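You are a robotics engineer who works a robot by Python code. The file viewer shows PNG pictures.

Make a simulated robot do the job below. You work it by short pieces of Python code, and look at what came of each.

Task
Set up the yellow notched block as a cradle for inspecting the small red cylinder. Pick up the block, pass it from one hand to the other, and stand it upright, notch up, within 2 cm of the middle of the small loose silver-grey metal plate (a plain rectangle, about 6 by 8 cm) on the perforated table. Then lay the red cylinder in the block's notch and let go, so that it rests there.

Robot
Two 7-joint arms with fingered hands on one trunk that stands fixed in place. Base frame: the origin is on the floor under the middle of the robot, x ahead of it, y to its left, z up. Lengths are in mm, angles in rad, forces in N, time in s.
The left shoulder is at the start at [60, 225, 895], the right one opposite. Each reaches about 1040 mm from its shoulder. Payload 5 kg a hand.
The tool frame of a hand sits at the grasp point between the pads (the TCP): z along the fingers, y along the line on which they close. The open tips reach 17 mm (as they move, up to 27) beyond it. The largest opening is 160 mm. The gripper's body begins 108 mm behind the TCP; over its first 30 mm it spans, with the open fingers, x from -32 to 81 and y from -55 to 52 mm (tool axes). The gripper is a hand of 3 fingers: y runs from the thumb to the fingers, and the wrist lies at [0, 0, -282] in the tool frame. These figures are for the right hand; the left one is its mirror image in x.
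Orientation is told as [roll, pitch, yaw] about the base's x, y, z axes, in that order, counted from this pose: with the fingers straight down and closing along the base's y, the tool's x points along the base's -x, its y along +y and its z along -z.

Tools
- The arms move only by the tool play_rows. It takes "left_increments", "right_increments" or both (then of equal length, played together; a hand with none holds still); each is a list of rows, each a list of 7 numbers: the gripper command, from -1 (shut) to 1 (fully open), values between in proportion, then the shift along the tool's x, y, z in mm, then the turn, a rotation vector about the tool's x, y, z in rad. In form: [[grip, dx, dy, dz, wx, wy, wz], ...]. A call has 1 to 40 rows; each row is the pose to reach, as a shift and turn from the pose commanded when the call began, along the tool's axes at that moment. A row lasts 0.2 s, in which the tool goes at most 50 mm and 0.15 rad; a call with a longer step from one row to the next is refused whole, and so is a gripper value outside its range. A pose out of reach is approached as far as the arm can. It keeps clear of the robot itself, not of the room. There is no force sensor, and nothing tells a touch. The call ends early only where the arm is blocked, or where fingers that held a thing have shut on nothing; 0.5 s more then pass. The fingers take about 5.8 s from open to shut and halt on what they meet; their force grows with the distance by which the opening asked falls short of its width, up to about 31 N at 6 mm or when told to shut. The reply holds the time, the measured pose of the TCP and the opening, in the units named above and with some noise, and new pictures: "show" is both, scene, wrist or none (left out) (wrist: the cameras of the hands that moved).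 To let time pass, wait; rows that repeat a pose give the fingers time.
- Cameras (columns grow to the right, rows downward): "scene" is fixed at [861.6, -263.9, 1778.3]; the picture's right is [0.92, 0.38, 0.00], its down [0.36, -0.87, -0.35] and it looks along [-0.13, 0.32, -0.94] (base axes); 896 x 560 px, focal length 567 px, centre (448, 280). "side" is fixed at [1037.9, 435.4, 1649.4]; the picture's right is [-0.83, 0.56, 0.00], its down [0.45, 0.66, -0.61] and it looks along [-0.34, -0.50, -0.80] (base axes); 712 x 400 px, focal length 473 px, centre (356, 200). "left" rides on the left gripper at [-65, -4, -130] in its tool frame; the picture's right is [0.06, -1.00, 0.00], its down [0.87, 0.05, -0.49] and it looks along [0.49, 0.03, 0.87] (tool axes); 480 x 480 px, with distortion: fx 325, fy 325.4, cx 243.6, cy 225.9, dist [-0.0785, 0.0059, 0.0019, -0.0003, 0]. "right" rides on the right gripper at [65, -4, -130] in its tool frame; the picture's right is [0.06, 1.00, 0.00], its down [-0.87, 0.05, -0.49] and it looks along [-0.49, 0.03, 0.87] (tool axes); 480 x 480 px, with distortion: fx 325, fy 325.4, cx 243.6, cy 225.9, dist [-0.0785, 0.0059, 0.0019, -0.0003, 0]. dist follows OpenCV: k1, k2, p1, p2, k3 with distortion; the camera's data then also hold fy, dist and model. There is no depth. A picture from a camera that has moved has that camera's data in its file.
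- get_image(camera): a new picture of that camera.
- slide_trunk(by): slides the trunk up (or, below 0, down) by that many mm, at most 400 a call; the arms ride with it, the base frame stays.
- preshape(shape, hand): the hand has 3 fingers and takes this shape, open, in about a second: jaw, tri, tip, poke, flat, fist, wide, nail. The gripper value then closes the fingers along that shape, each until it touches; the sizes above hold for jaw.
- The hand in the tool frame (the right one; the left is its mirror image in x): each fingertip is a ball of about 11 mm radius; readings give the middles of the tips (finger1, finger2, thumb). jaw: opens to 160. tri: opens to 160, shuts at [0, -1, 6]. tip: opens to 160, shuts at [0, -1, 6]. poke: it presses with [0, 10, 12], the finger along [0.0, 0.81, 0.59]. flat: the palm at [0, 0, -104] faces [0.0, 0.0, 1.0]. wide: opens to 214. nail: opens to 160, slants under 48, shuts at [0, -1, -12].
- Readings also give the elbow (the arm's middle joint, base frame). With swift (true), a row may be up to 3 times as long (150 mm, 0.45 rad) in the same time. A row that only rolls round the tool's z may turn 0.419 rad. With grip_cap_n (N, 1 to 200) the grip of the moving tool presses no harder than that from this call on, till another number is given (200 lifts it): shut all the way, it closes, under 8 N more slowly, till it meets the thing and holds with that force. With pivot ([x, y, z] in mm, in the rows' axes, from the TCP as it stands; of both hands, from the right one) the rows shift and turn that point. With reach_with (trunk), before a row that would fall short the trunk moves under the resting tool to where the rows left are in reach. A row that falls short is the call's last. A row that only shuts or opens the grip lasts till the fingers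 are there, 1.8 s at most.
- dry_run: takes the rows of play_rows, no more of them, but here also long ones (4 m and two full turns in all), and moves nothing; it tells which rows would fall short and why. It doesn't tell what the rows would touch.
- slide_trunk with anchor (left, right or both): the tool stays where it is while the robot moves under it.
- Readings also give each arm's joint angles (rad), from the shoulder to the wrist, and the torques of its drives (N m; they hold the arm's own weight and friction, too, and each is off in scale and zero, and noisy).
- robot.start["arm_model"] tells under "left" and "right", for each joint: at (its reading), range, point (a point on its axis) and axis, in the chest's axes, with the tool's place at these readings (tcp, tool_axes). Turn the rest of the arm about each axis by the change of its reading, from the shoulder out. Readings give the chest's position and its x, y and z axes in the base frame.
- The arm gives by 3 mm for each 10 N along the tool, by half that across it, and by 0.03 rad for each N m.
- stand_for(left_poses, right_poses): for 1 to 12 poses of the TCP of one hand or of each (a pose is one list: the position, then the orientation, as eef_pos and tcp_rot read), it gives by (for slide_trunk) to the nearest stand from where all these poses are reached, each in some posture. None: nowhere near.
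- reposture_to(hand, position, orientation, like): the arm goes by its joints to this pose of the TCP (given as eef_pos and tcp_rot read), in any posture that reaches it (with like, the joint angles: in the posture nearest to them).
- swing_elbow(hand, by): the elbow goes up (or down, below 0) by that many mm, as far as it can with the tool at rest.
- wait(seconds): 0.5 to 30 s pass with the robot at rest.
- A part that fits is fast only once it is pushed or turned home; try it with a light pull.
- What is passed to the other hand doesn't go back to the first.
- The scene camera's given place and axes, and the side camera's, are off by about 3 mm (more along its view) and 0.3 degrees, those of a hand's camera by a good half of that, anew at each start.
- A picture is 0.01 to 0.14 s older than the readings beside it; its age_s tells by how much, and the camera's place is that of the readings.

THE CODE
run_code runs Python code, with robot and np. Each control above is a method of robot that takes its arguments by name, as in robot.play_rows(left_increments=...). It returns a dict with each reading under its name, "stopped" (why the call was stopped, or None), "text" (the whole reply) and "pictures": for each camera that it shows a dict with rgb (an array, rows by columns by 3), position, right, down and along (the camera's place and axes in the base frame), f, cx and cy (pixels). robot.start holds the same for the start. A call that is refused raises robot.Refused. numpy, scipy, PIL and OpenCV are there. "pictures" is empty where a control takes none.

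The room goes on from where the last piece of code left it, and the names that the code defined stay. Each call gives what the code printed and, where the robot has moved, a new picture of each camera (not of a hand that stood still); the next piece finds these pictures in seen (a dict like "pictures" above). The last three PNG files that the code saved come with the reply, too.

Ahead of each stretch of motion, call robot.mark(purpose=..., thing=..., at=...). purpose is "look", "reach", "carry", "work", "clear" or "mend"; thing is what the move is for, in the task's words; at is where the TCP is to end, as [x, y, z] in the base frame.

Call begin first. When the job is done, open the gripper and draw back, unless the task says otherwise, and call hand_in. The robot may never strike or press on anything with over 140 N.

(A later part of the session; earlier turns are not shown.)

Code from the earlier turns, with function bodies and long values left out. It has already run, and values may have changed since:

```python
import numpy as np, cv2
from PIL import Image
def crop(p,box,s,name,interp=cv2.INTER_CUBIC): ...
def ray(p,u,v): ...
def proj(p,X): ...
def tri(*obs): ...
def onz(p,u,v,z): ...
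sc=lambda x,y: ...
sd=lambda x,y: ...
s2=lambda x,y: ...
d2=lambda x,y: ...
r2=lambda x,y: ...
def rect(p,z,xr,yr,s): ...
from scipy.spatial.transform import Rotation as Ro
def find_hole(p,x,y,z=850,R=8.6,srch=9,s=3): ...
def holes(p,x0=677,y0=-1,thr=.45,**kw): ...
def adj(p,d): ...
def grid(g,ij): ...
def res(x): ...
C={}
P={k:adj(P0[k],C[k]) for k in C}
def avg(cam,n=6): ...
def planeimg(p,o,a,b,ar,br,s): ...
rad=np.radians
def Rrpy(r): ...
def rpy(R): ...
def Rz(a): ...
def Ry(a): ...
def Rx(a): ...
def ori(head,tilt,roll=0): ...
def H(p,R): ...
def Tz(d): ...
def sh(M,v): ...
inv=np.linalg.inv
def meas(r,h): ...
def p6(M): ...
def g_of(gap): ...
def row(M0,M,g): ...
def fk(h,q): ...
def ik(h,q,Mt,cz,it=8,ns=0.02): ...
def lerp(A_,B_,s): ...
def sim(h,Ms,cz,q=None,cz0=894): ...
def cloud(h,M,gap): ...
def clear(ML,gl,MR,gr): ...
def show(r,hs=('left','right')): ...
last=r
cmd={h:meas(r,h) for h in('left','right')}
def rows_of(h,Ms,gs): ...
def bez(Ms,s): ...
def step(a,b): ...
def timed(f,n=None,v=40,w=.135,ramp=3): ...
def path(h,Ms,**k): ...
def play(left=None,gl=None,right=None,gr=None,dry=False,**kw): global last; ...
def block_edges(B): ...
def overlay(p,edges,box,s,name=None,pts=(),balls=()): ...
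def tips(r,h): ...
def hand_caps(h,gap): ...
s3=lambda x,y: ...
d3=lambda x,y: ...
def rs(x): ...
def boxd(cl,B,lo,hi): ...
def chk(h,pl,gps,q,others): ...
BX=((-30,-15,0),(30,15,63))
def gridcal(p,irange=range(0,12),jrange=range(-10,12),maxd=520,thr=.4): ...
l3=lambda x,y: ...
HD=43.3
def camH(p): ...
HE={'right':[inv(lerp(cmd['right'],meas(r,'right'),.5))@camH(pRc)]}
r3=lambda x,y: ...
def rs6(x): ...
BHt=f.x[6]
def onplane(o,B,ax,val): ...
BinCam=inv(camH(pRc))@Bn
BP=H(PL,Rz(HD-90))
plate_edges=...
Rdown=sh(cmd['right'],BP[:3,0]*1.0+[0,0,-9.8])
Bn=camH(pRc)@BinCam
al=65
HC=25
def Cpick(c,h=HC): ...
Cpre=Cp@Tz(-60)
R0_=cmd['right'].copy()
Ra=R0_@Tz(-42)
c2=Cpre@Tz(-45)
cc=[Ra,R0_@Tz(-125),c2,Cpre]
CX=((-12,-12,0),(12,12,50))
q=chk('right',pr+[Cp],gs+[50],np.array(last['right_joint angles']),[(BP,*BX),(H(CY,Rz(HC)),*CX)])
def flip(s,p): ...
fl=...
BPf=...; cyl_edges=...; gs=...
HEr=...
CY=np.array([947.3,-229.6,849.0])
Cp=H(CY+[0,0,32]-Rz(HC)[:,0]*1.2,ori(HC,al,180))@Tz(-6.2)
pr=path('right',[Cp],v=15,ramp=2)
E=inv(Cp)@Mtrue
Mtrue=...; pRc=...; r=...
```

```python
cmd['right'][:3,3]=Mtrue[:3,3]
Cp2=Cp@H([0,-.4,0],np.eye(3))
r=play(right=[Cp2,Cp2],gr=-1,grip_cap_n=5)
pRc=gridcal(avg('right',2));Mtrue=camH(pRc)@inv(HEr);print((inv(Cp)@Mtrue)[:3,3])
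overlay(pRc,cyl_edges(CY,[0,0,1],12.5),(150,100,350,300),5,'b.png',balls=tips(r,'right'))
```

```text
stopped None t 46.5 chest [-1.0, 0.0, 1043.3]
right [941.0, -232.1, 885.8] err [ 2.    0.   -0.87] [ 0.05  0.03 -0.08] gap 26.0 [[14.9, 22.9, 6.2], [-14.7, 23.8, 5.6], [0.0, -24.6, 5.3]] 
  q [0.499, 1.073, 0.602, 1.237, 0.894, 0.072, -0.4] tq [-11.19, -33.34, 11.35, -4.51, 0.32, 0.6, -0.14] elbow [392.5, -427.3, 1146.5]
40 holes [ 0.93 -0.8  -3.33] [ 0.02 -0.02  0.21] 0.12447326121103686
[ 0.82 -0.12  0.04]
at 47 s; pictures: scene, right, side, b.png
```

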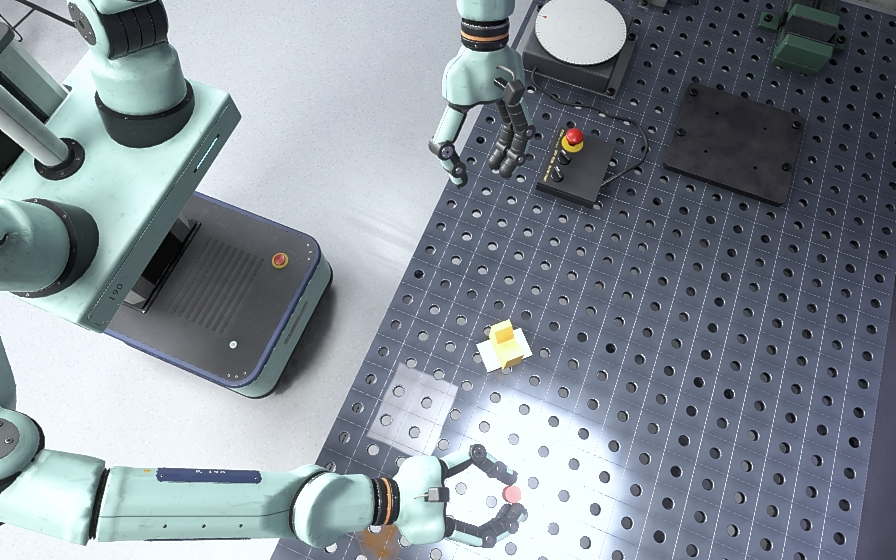

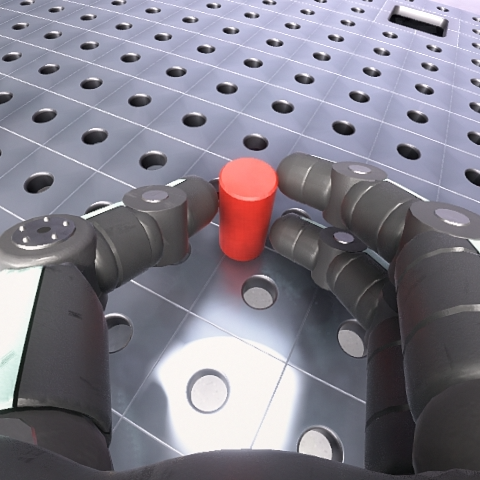

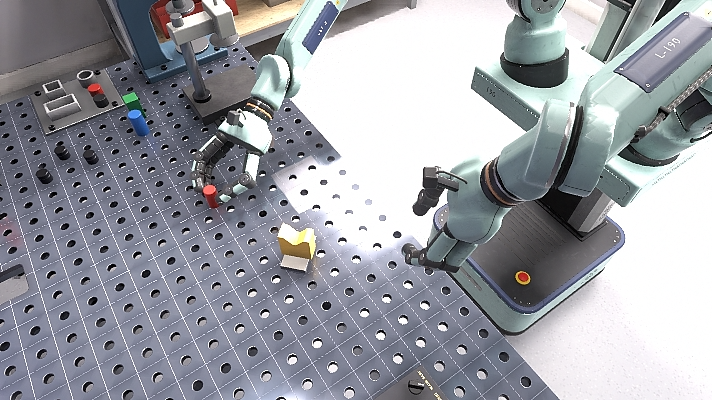

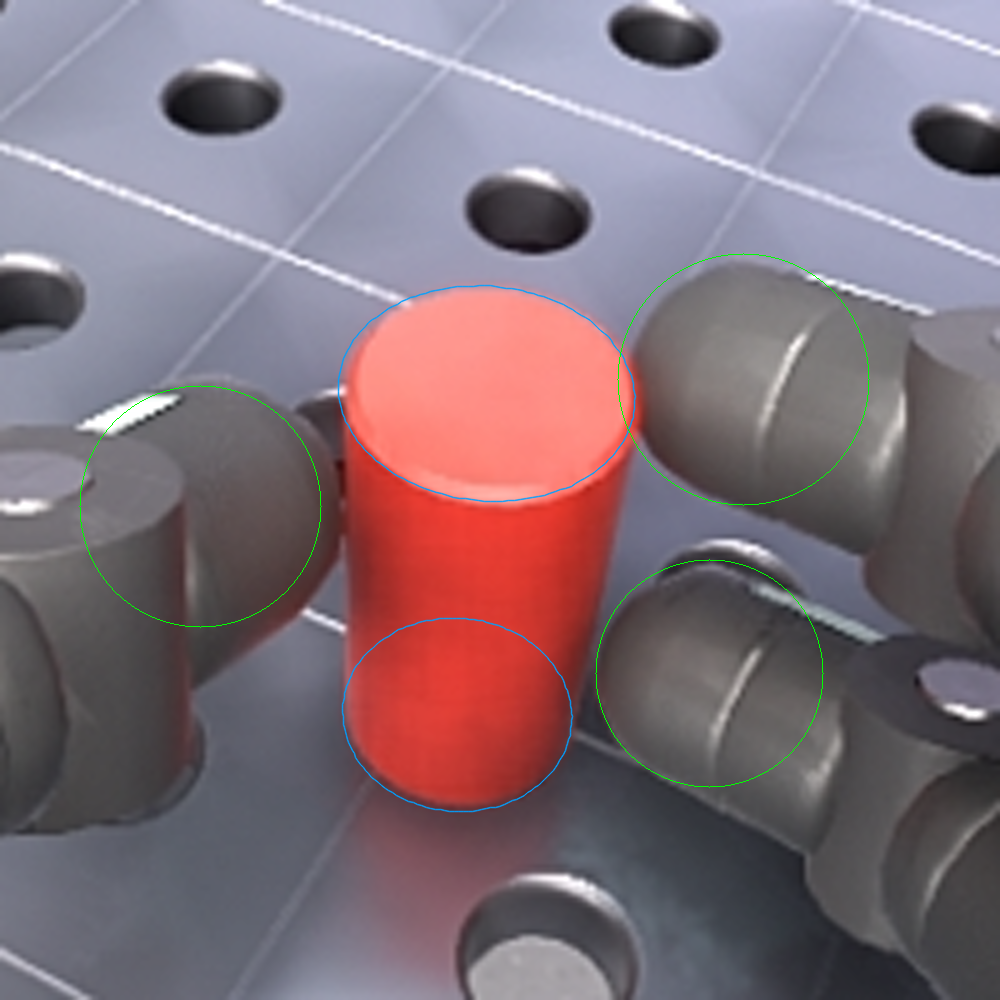

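```python
r=play(right=[Cp2]*3,gr=-1,grip_cap_n=5)
pRc=gridcal(avg('right',2));Mtrue=camH(pRc)@inv(HEr);print((inv(Cp)@Mtrue)[:3,3])
overlay(pRc,cyl_edges(CY,[0,0,1],12.5),(150,100,350,300),5,'b.png',balls=tips(r,'right'))
```

```text
stopped None t 47.4 chest [-1.0, 0.0, 1043.3]
right [940.9, -232.2, 885.8] err [ 1.94  0.05 -0.99] [ 0.05  0.03 -0.08] gap 20.1 [[15.0, 21.4, 7.0], [-16.1, 20.9, 6.0], [-0.5, -21.6, 4.8]] 
  q [0.499, 1.073, 0.602, 1.237, 0.894, 0.072, -0.4] tq [-11.43, -33.11, 10.89, -4.82, 0.31, 0.68, -0.11] elbow [392.5, -427.3, 1146.5]
39 holes [ 0.84 -0.45 -3.15] [ 0.   -0.01  0.18] 0.13380634898067
[ 0.84 -0.29  0.  ]
at 47 s; pictures: scene, right, side, b.png
```

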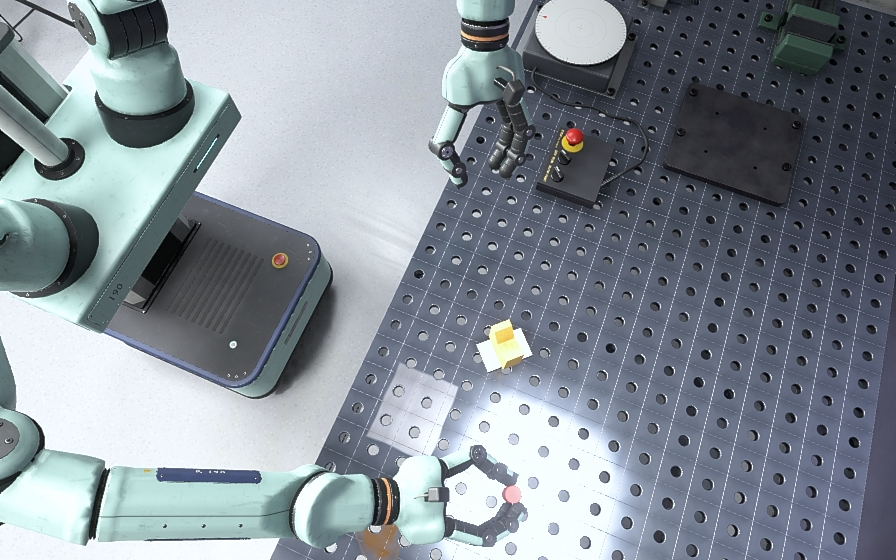

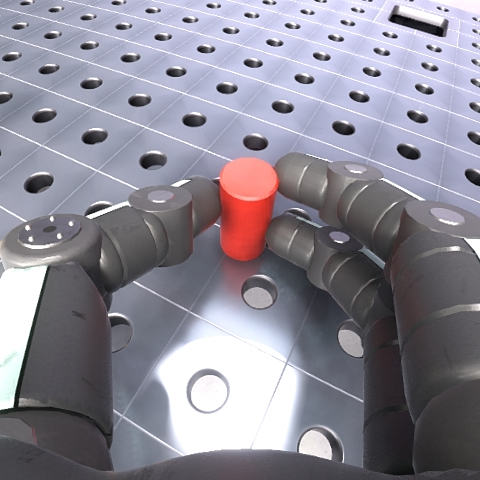

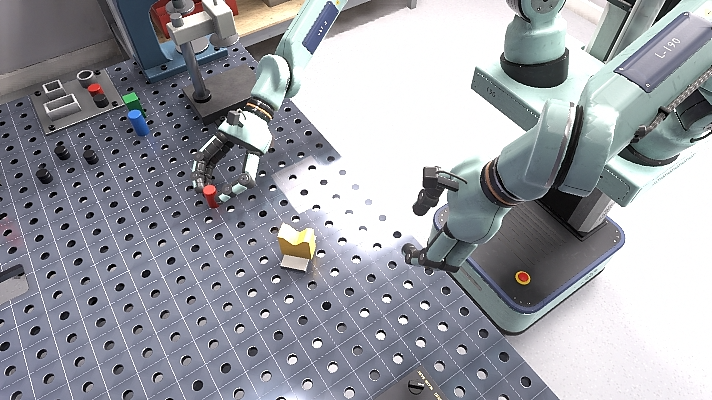

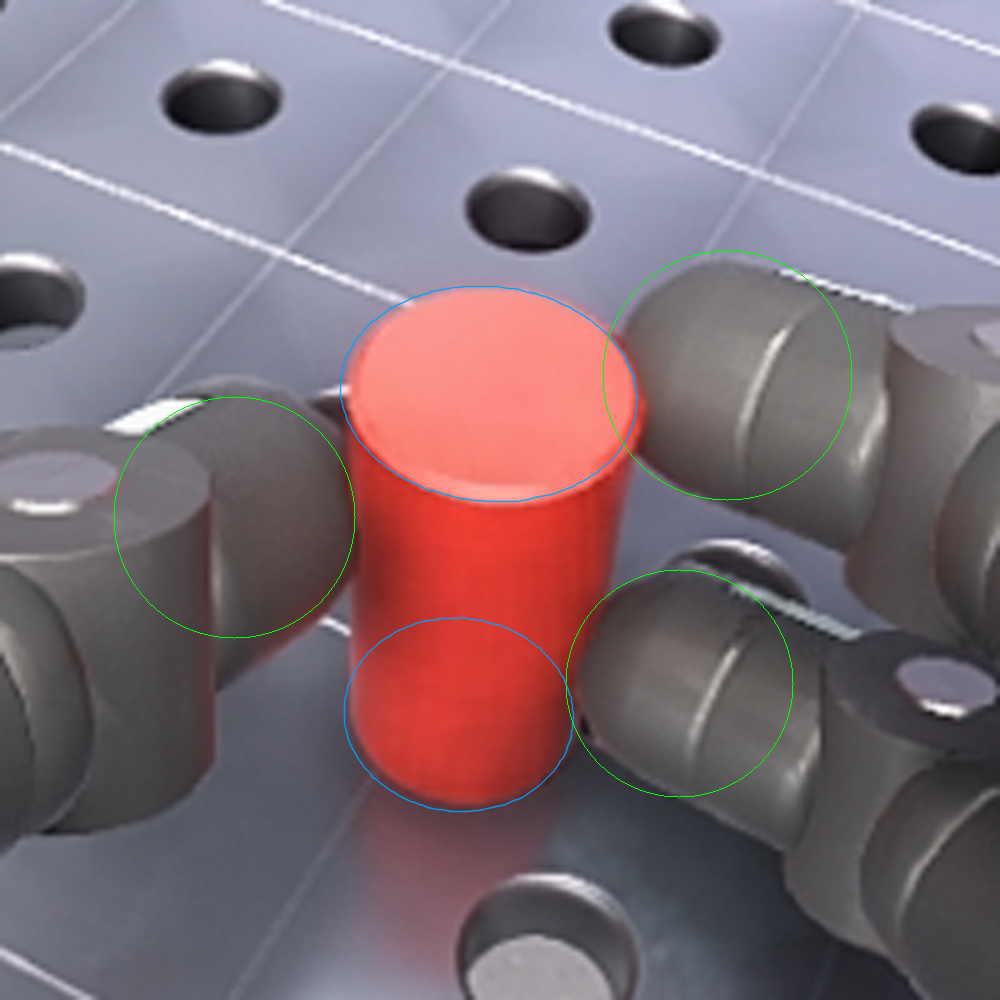

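```python
CinH=inv(Mtrue)@H(CY-Rz(HC)[:,1]*.5,Rz(HC))
TP=np.array([[15,21.1,6.4],[-15,21.1,6.1],[0,-21.8,5.0]]);TR=np.array([10.6,10.6,11.4])
prof=np.array([(-30,0),(30,0),(30,BHt),(19,BHt),(3.2,BHt-18),(-3.2,BHt-18),(-19,BHt),(-30,BHt)],np.float32)
def dblk(X):
    d=max(0,-cv2.pointPolygonTest(prof.reshape(-1,1,2),(float(X[0]),float(X[2])),True));return np.hypot(d,max(0,abs(X[1])-15))
def place(u,t,w,th):   # cylinder centre in block frame, roll about its axis
    Rc=np.stack([[0,0,-1],[1,0,0],[0,-1,0]],1).astype(float)@Rz(th)
    return H([u,t,w],Rc)@Tz(-25)@inv(CinH)
rest=BHt-21.65+12.5/np.sin(rad(41.3));print('rest',rest)
for th in(0,4,7,10):
  for u,t,h in((0,-5.5,10),(-6.5,-5.5,9),(-7,-5.5,10)):
    M=place(u,t,rest+h,th);X=TP@M[:3,:3].T+M[:3,3]
    print(th,u,t,h,np.array([dblk(x) for x in X])-TR,round(dblk([u,0,rest+h])-12.5,2),(X-[0,0,BHt]).round(1).tolist())
Cl=BPf@place(-7,-5.5,rest+10,7);Cab=sh(Cl,[0,0,22])
cmd['right'][:3,3]=.5*(cmd['right'][:3,3]+Mtrue[:3,3])
M0=cmd['right'].copy()
rv=Ro.from_matrix(M0[:3,:3].T@Cab[:3,:3]).as_rotvec();print(rv)
Rend=flip(1,[0,0,0])[:3,:3];corr=Ro.from_matrix(Rend.T@Cab[:3,:3]).as_rotvec()
cp=np.array([M0[:3,3],M0[:3,3]+[-8,0,110],Cab[:3,3]+[5,-30,35],Cab[:3,3]])
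def fcar(s):
    p=(1-s)**3*cp[0]+3*(1-s)**2*s*cp[1]+3*(1-s)*s*s*cp[2]+s**3*cp[3]
    a=.16;e=(s*s/(2*a) if s<a else s-a/2)/(1-a/2)
    M=flip(e,p);M[:3,:3]=M[:3,:3]@Ro.from_rotvec(corr*e).as_matrix();return M
pr=timed(fcar,v=18,w=.135,ramp=2.5)
rw=np.array(rows_of('right',pr,-1));print(len(pr),np.linalg.norm(np.diff(rw[:,4:],axis=0),axis=1).max())
q=chk('right',pr[::2]+[Cab,Cl],[20]*40,np.array(last['right_joint angles']),[(BPf,*BX)])
ok=play(right=pr+[Cl],gr=-1,dry=True)
```

```text
rest 58.99050565983924
0 0 -5.5 10 [ 1.3   3.98 -2.18] 6.59 [[-20.3, -26.8, 1.6], [-20.3, 0.3, 14.6], [22.6, -13.7, 9.2]]
0 -6.5 -5.5 9 [ 1.21  2.98 -2.68] 1.04 [[-26.8, -26.8, 0.6], [-26.8, 0.3, 13.6], [16.1, -13.7, 8.2]]
0 -7 -5.5 10 [ 1.3   3.98 -1.57] 1.33 [[-27.3, -26.8, 1.6], [-27.3, 0.3, 14.6], [15.6, -13.7, 9.2]]
4 0 -5.5 10 [ 1.2   2.54 -0.61] 6.59 [[-19.8, -26.8, 0.2], [-20.8, 0.3, 13.1], [22.4, -13.7, 10.8]]
4 -6.5 -5.5 9 [ 1.2   1.54 -1.13] 1.04 [[-26.3, -26.8, -0.8], [-27.3, 0.3, 12.1], [15.9, -13.7, 9.8]]
4 -7 -5.5 10 [ 1.2   2.54 -0.02] 1.33 [[-26.8, -26.8, 0.2], [-27.8, 0.3, 13.1], [15.4, -13.7, 10.8]]
7 0 -5.5 10 [1.2  1.44 0.56] 6.59 [[-19.4, -26.8, -0.8], [-21.1, 0.3, 12.0], [22.2, -13.7, 12.0]]
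7 -6.5 -5.5 9 [1.2  0.44 0.05] 1.04 [[-25.9, -26.8, -1.8], [-27.6, 0.3, 11.0], [15.7, -13.7, 11.0]]
7 -7 -5.5 10 [1.2  1.44 1.16] 1.33 [[-26.4, -26.8, -0.8], [-28.1, 0.3, 12.0], [15.2, -13.7, 12.0]]
10 0 -5.5 10 [1.2  0.33 1.72] 6.59 [[-19.0, -26.8, -1.8], [-21.3, 0.3, 10.9], [21.9, -13.7, 13.1]]
10 -6.5 -5.5 9 [ 1.2  -0.67  1.24] 1.04 [[-25.5, -26.8, -2.8], [-27.8, 0.3, 9.9], [15.4, -13.7, 12.1]]
10 -7 -5.5 10 [1.2  0.33 2.34] 1.33 [[-26.0, -26.8, -1.8], [-28.3, 0.3, 10.9], [14.9, -13.7, 13.1]]
[-0.94 -0.2   2.66]
30 0.1423496396225682
[ 941. -232.  887.] [130] tab 10 [ 0.5   1.07  0.6   1.24  0.89  0.07 -0.4 ] 0.0
[ 936. -227.  914.] [128] tab 39 [ 0.41  0.98  0.45  1.25  0.86  0.15 -0.39] 0.0
[ 930. -217.  934.] [127] tab 63 [ 0.28  0.92  0.26  1.23  0.72  0.27 -0.42] 0.0
[ 923. -204.  947.] [125] tab 73 [ 0.18  0.88  0.14  1.2   0.57  0.37 -0.48] 0.0
[ 915. -189.  958.] [117] tab 80 [ 0.1   0.87  0.06  1.17  0.41  0.46 -0.56] 0.0
[ 906. -172.  967.] [105] tab 87 [ 0.04  0.86  0.01  1.15  0.26  0.54 -0.67] 0.0
[ 897. -153.  973.] [93] tab 92 [-0.02  0.85 -0.02  1.12  0.12  0.62 -0.79] 0.0
[ 888. -134.  977.] [75] tab 96 [-0.07  0.86 -0.03  1.1  -0.01  0.69 -0.93] 0.0
[ 879. -114.  979.] [58] tab 100 [-0.11  0.87 -0.03  1.07 -0.13  0.76 -1.08] 0.0
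[870. -95. 979.] [47] tab 102 [-0.15  0.88 -0.03  1.05 -0.24  0.82 -1.25] 0.0
[863. -78. 978.] [40] tab 103 [-0.18  0.89 -0.01  1.02 -0.35  0.88 -1.43] 0.0
[856. -61. 975.] [33] tab 103 [-0.2   0.91  0.01  1.   -0.44  0.93 -1.62] 0.0
[850. -47. 970.] [26] tab 98 [-0.22  0.94  0.04  0.98 -0.53  0.98 -1.83] 0.0
[847. -36. 965.] [18] tab 90 [-0.22  0.96  0.07  0.95 -0.61  1.03 -2.05] 0.0
[845. -30. 959.] [12] tab 83 [-0.22  0.98  0.1   0.93 -0.66  1.06 -2.23] 0.0
[845. -29. 958.] [12] tab 83 [-0.22  0.98  0.12  0.93 -0.68  1.07 -2.26] 0.0
[845. -29. 936.] [-1] tab 61 [-0.2   1.    0.12  0.96 -0.68  1.01 -2.23] 0.0
every row is in reach
right fingertips at the last pose, as now bent (base frame): [[824.0, -23.0, 922.0], [842.0, -3.0, 936.0], [862.0, -44.0, 936.0]]
at 47 s; pictures: scene, side
```

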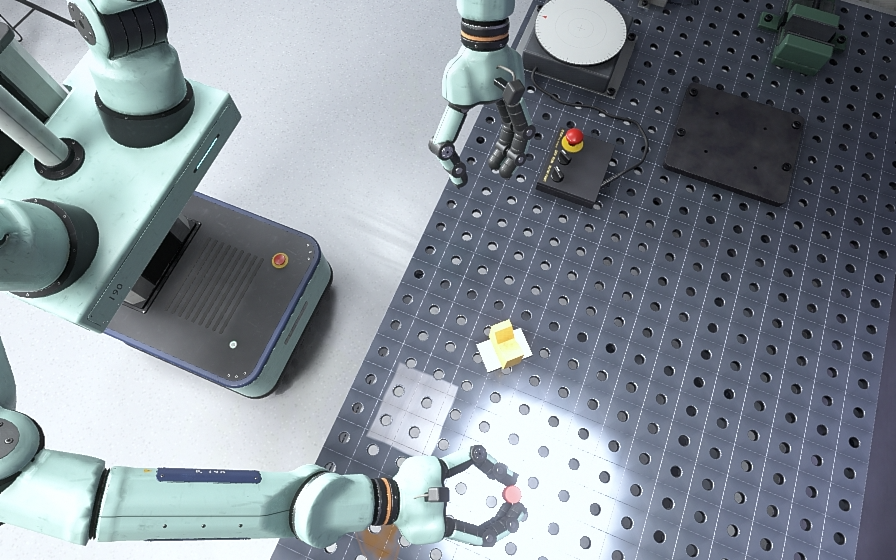

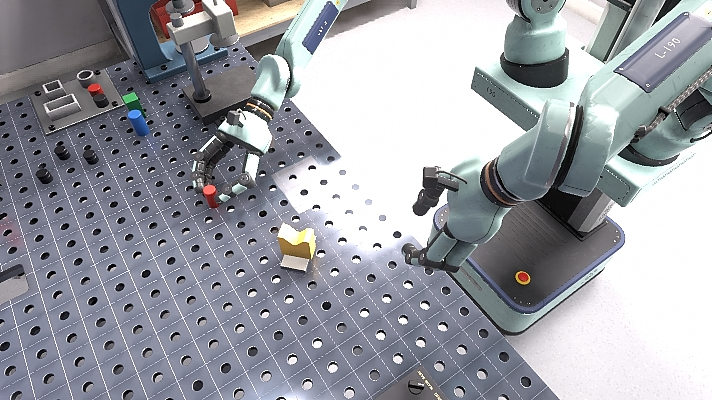

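```python
CinCam=inv(camH(pRc))@Mtrue@CinH
def redmask(p):
    a=p['rgb'].astype(int);return (a[...,0]>150)&(a[...,0]-a[...,1]>55)&(np.abs(a[...,1]-a[...,2])<30)
m0=redmask(pRc)
s1=.07
robot.mark(purpose='carry',thing='small red cylinder',at=p6(Cl)[:3])
r=play(right=timed(lambda s:fcar(s*s1),v=10,ramp=1.5),gr=-1)
p=avg('right',2);m1=redmask(p);iou=(m0&m1).sum()/(m0|m1).sum();print('iou',iou)
def cylov(p,box,s,name,extra=[]):
    M=camH(p)@CinCam;return overlay(p,cyl_edges(M[:3,3],M[:3,2],12.5)+extra,box,s,name)
cylov(p,(150,100,350,300),4,'a.png')
if iou>.92:
    r=play(right=timed(lambda s:fcar(s1+s*(1-s1)),v=18,w=.135,ramp=2.5),gr=-1)
    pRc=gridcal(avg('right',3),maxd=700)
    cylov(pRc,(130,40,370,290),4.5,'b.png',block_edges(BPf)+plate_edges(849,861))
```

```text
stopped None t 48.7 chest [-1.0, 0.1, 1043.3]
right [939.8, -229.9, 905.8] err [0.73 0.85 0.92] [ 0.17  0.26 -0.21] gap 19.9 [[15.0, 21.4, 7.0], [-16.1, 20.9, 6.0], [-0.5, -21.6, 4.8]] 
  q [0.447, 1.018, 0.518, 1.239, 0.874, 0.122, -0.38] tq [-11.76, -33.58, 10.15, -5.91, 0.35, 0.63, -0.11] elbow [393.1, -418.2, 1165.3]
iou 0.9465388711395101
stopped None t 54.8 chest [-1.2, 0.0, 1043.3]
right [844.0, -29.8, 960.6] err [-0.03 -0.05 -2.32] [ 0.03 -0.27 -0.16] gap 19.8 [[15.0, 21.4, 7.0], [-14.9, 19.6, 6.2], [-0.5, -21.6, 4.8]] 
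  q [-0.222, 0.974, 0.106, 0.941, -0.663, 1.054, -2.255] tq [-11.37, -33.09, 5.45, -8.15, 0.35, -0.59, -0.08] elbow [402.4, -213.4, 1251.3]
38 holes [2.98 0.19 0.41] [-0.33  0.08  0.  ] 0.15083849573792918
at 55 s; pictures: scene, right, side, a.png, b.png
```

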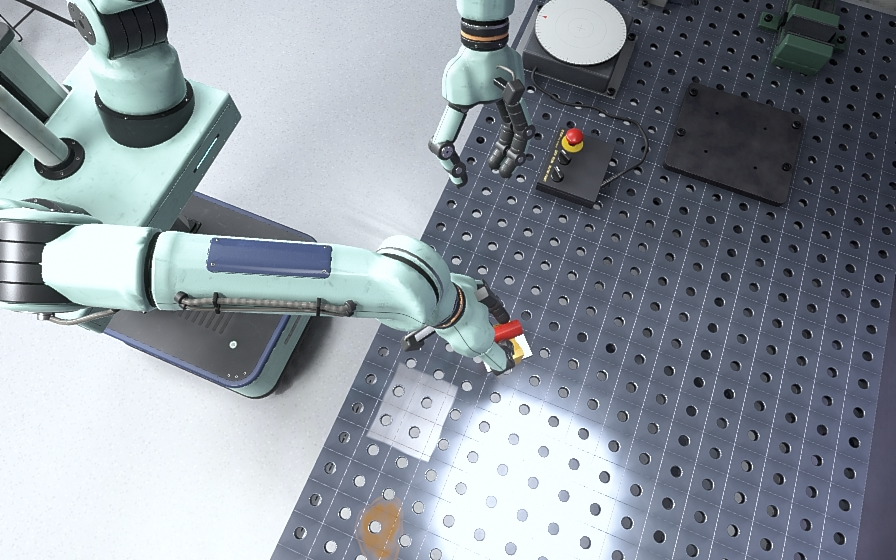

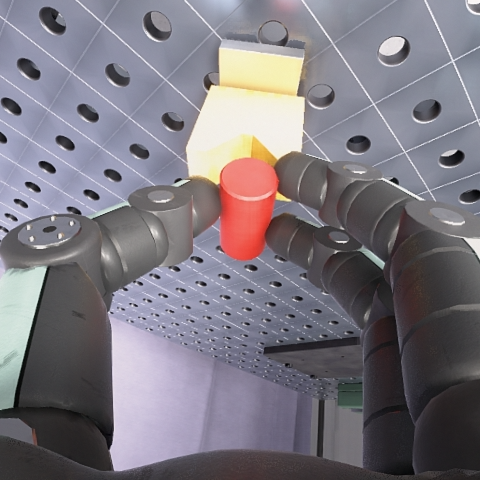

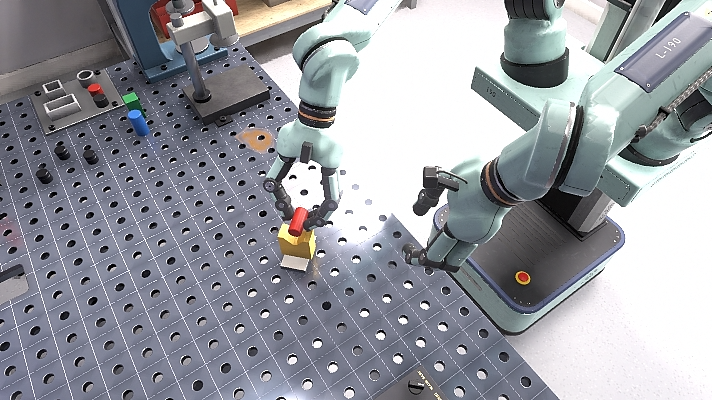

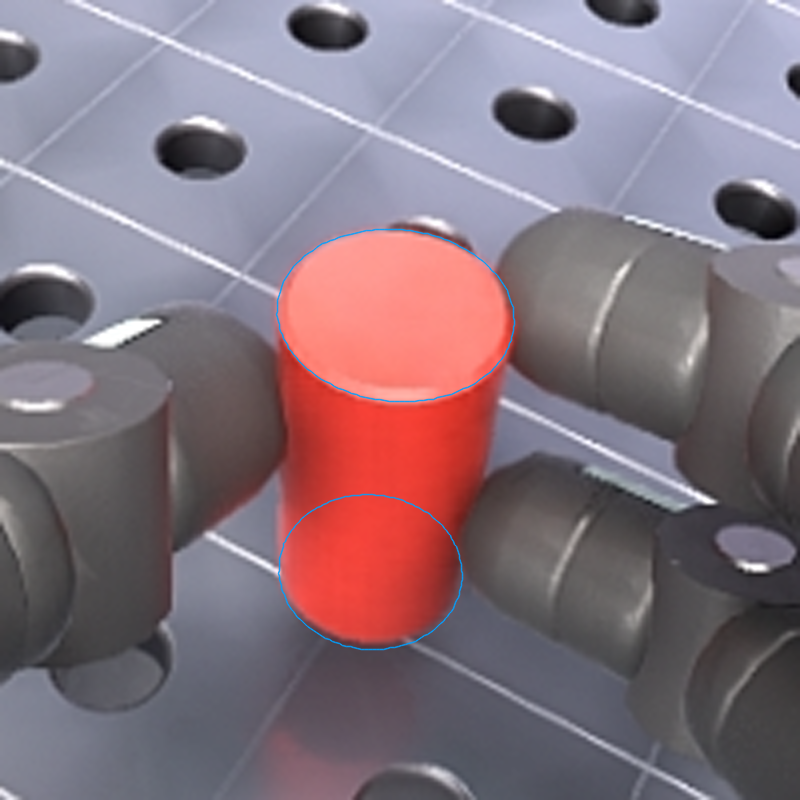

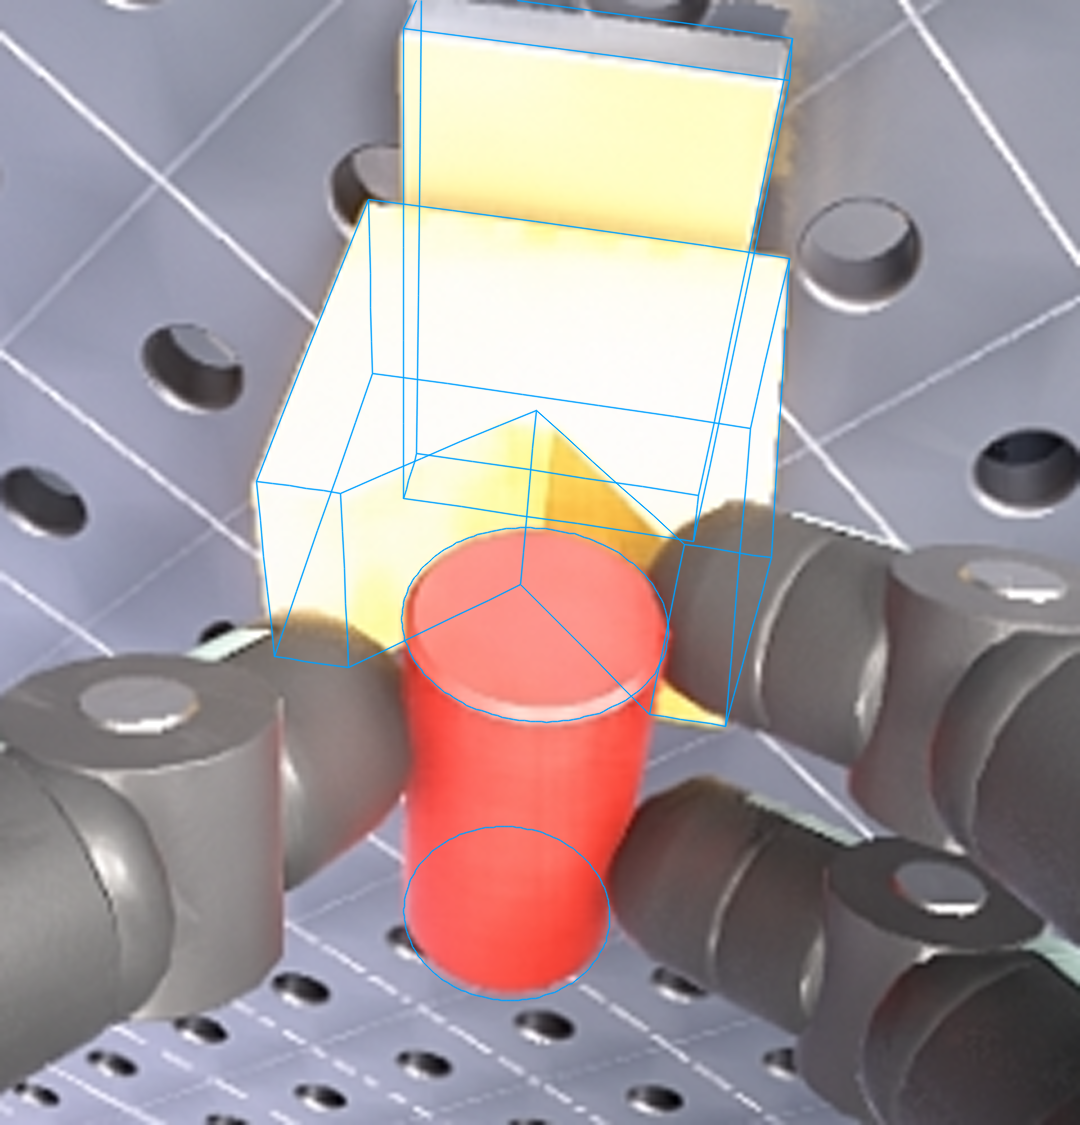

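```python
Mtrue=camH(pRc)@inv(HEr);print(inv(cmd['right'])@Mtrue, np.degrees(Ro.from_matrix((inv(cmd['right'])@Mtrue)[:3,:3]).as_rotvec()))
Cn=inv(BPf)@camH(pRc)@CinCam@Tz(25);print(Cn)
def fixedov(name,extra=True):
    M=camH(pRc)@CinCam;E=block_edges(BPf)+(cyl_edges(M[:3,3],M[:3,2],12.5) if extra is True else extra)
    A={k:adj(avg(k,3),C[k]) for k in('scene','side')}
    Image.fromarray(np.hstack([overlay(A['scene'],E,(470,305,545,380),9),overlay(A['side'],E,(260,198,335,273),9)])).save(name)
fixedov('a.png')
tgt=np.array([-7.4,-6,rest+10.5]);d=BPf[:3,:3]@(tgt-Cn[:3,3]);print(d)
if np.abs(d[:2]).max()<4 and 19<-d[2]<27:
    Cl=sh(cmd['right'],d)
    robot.mark(purpose='carry',thing='small red cylinder',at=p6(Cl)[:3])
    r=play(right=path('right',[sh(Cl,[0,0,14]),Cl],v=7,ramp=2),gr=-1)
    pRc=gridcal(avg('right',3),maxd=700);Cn=inv(BPf)@camH(pRc)@CinCam@Tz(25);print(Cn,Cn[2,3]-rest)
    M=inv(BPf)@camH(pRc)@inv(HEr);X=TP@M[:3,:3].T+M[:3,3];print(np.array([dblk(x) for x in X])-TR,dblk([Cn[0,3],0,Cn[2,3]])-12.5)
    cylov(pRc,(130,40,370,290),4.5,'b.png',block_edges(BPf));fixedov('c.png')
```

```text
[[ 1.    0.   -0.   -0.29]
 [-0.    1.    0.   -1.07]
 [ 0.   -0.    1.   -1.14]
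 [ 0.    0.    0.    1.  ]] [-0.1  -0.11 -0.09]
[[ 0.12  0.99  0.   -6.11]
 [ 0.    0.   -1.   -5.71]
 [-0.99  0.12 -0.   92.28]
 [ 0.    0.    0.    1.  ]]
[ -1.09   0.74 -22.79]
stopped None t 56.1 chest [-1.0, 0.4, 1044.2]
right [843.4, -29.4, 940.4] err [-1.2  -0.95 -4.53] [ 0.2  -0.48 -0.02] gap 19.8 [[15.2, 20.7, 6.5], [-14.9, 19.6, 6.2], [-0.5, -21.6, 4.8]] 
  q [-0.211, 0.983, 0.106, 0.979, -0.658, 0.993, -2.225] tq [-10.52, -29.58, 4.65, -6.53, 0.25, -0.1, -0.06] elbow [407.7, -217.7, 1249.2]
42 holes [ 2.48 -0.52 -0.22] [-0.25 -0.04 -0.02] 0.16153368461837658
[[ 0.12  0.99 -0.   -6.62]
 [ 0.01 -0.   -1.   -5.43]
 [-0.99  0.12 -0.01 72.4 ]
 [ 0.    0.    0.    1.  ]] 13.40924870028637
[1.33 4.85 4.35] 3.8590698390735056
at 56 s; pictures: scene, right, side, a.png, b.png, c.png
```

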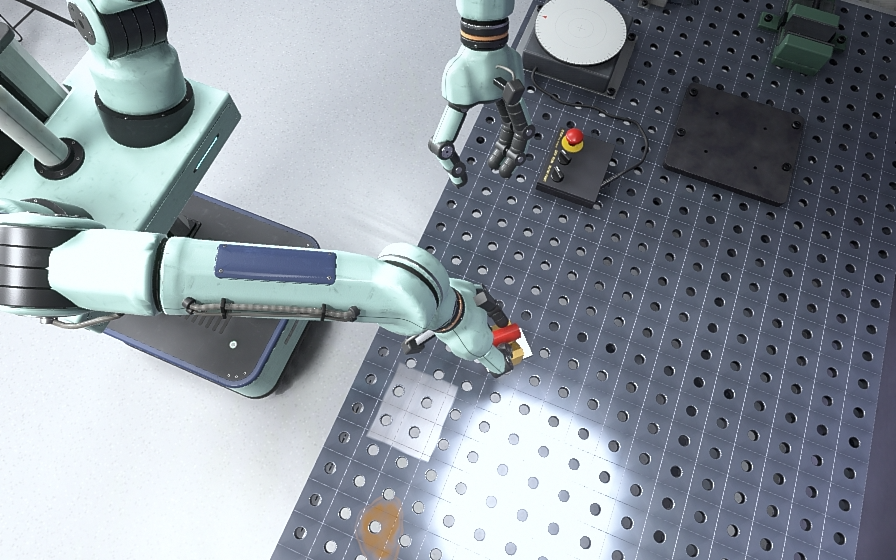

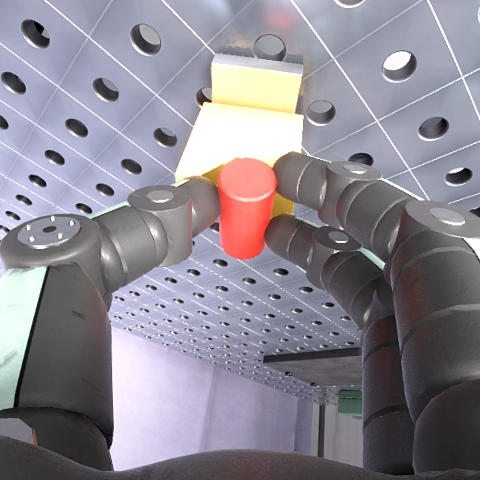

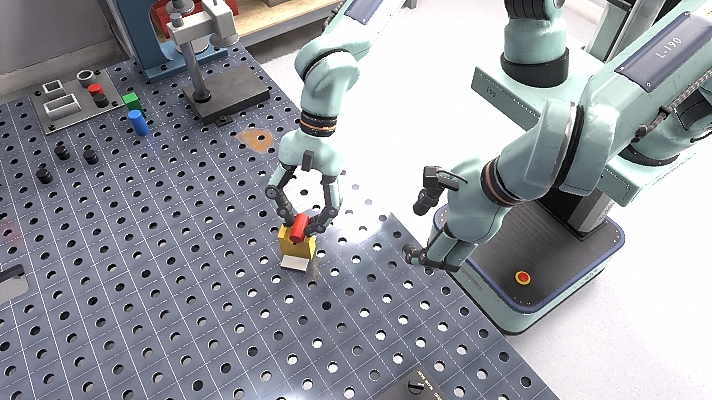

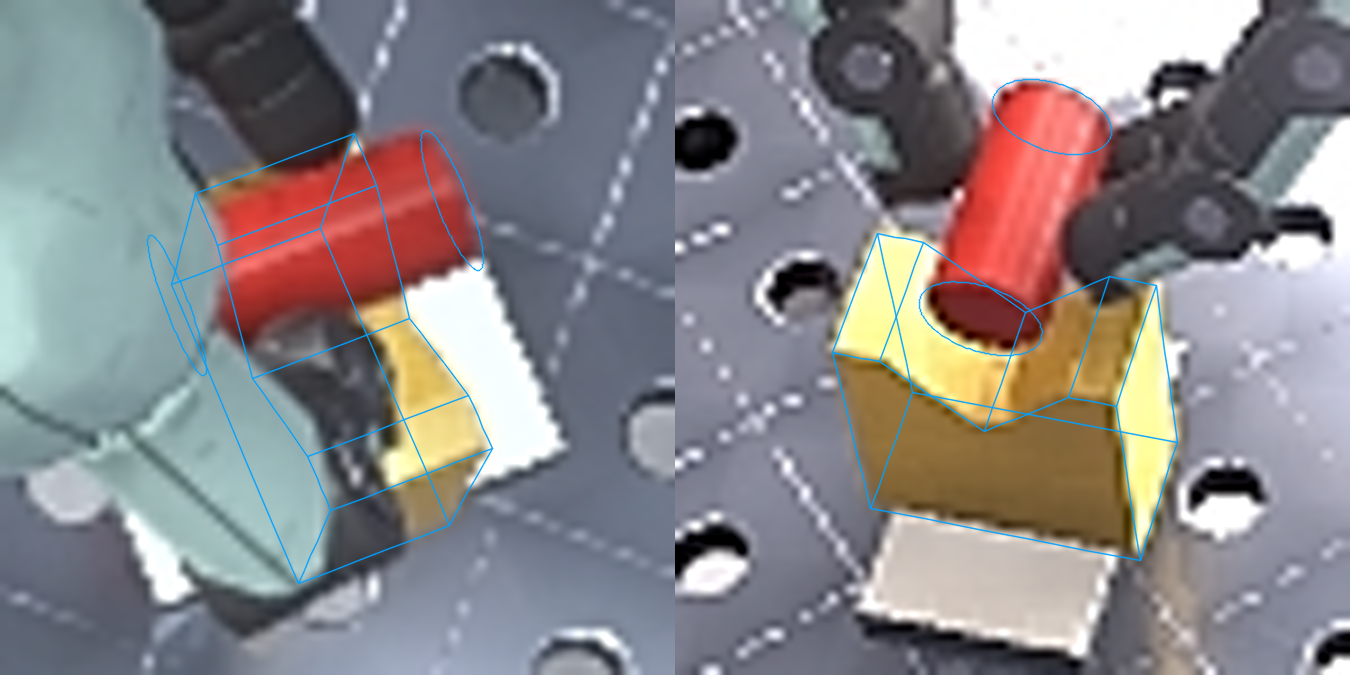

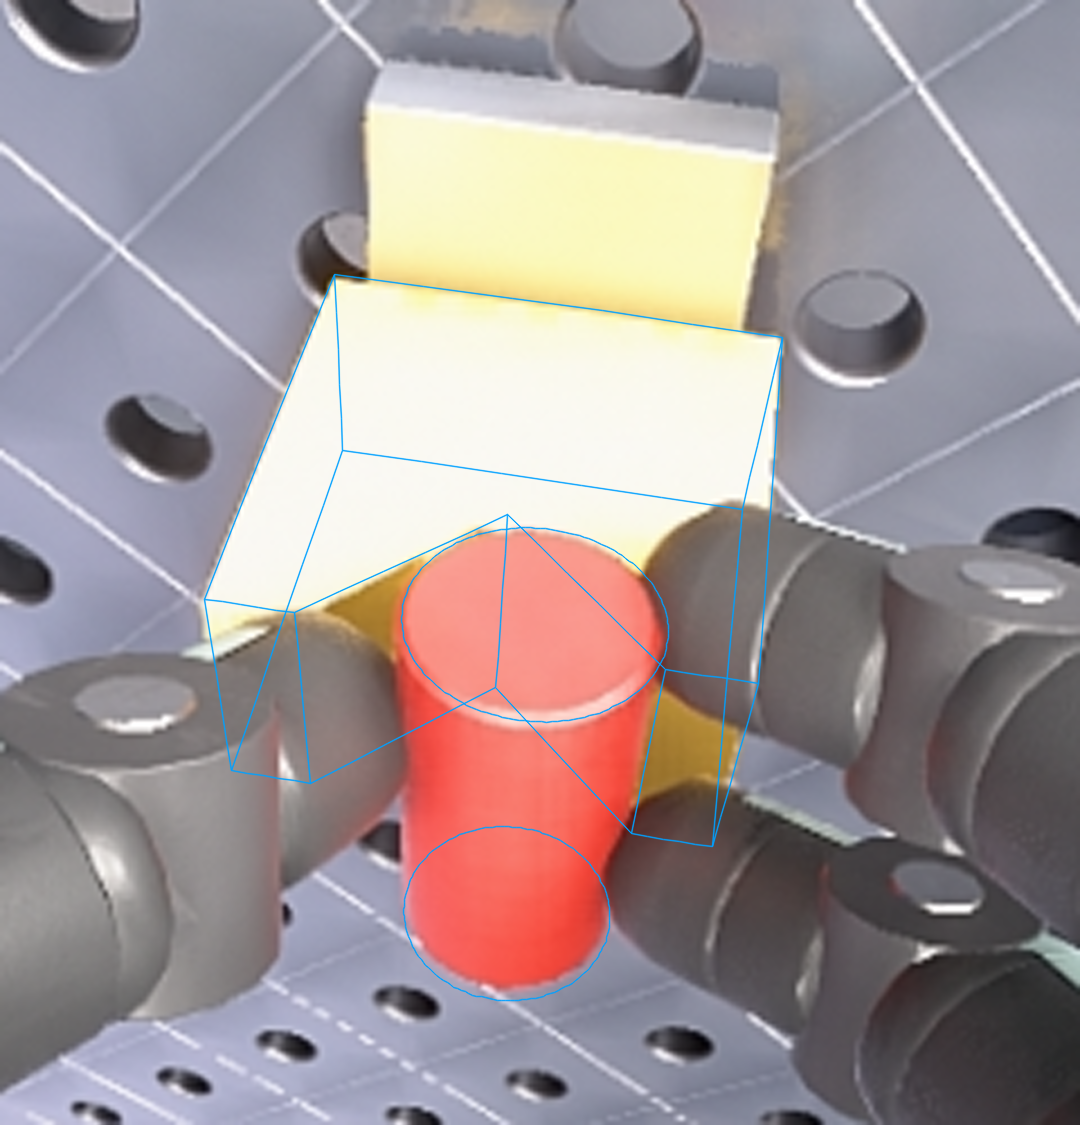

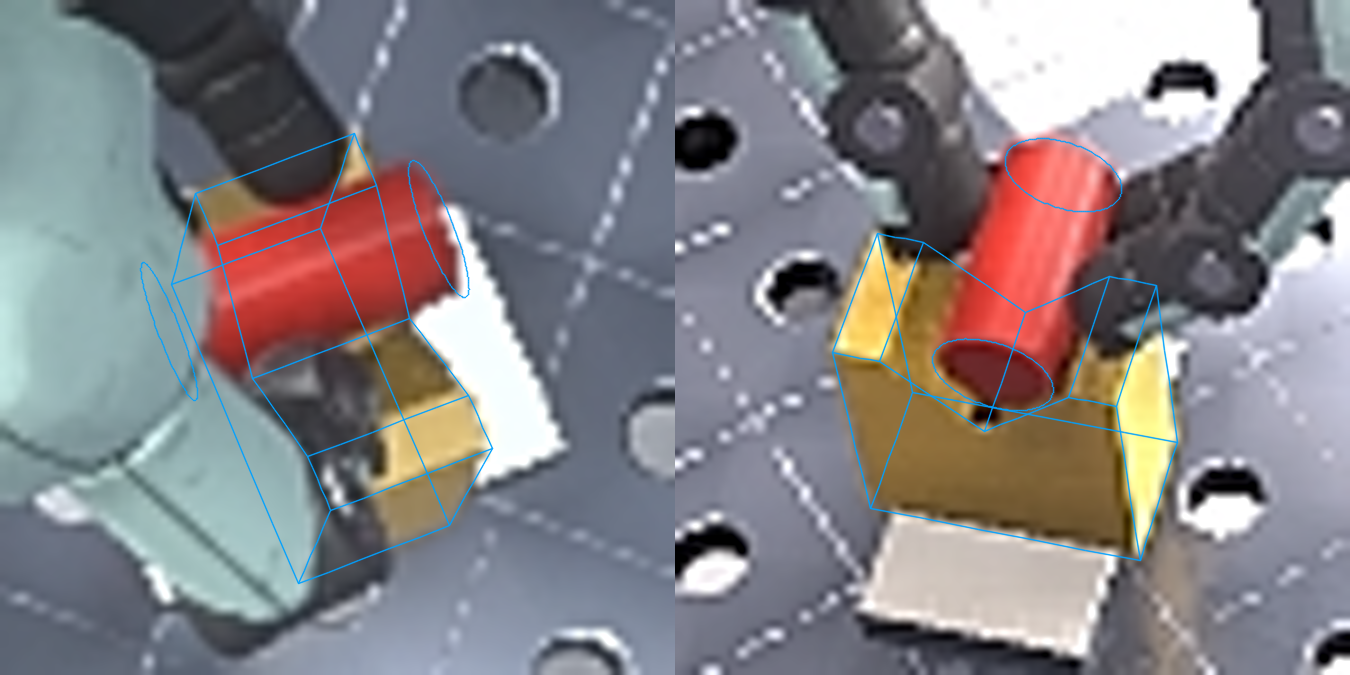

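```python
M1=sh(cmd['right'],[0,0,3.4]);M2=sh(M1,-BPf[:3,0]*1.3+[0,0,.3])
robot.mark(purpose='carry',thing='small red cylinder',at=p6(M2)[:3])
r=play(right=[M1,M2],gr=-1)
pRc=gridcal(avg('right',3),maxd=700);Cn=inv(BPf)@camH(pRc)@CinCam@Tz(25);print(Cn,Cn[2,3]-rest)
M=inv(BPf)@camH(pRc)@inv(HEr);X=TP@M[:3,:3].T+M[:3,3];print(X,np.array([dblk(x) for x in X])-TR,dblk([Cn[0,3],0,Cn[2,3]])-12.5)
cylov(pRc,(130,40,370,290),4.5,'b.png',block_edges(BPf));fixedov('c.png')
crop(avg('left',2),(150,0,330,90),6,'a.png')
```

```text
stopped None t 56.9 chest [-0.6, 0.3, 1044.1]
right [844.0, -28.4, 939.7] err [-0.32 -1.39  0.01] [ 0.16 -0.3   0.01] gap 19.8 [[15.2, 20.7, 6.5], [-14.9, 19.6, 6.2], [-0.5, -21.6, 4.8]] 
  q [-0.213, 0.983, 0.106, 0.979, -0.658, 0.998, -2.225] tq [-11.48, -31.59, 6.0, -8.13, 0.4, -0.37, -0.18] elbow [407.7, -217.7, 1249.2]
23 holes [ 1.63  0.08 -2.21] [-0.26  0.12  0.02] 0.15973388032307412
[[ 0.12  0.99  0.   -7.29]
 [ 0.    0.   -1.   -5.64]
 [-0.99  0.12 -0.   72.55]
 [ 0.    0.    0.    1.  ]] 13.554891084720879
[[-26.72 -26.93  64.37]
 [-28.36   0.06  77.36]
 [ 14.91 -13.86  77.15]] [1.63 5.06 4.58] 3.461872901768011
at 57 s; pictures: scene, side, b.png, c.png, a.png
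```

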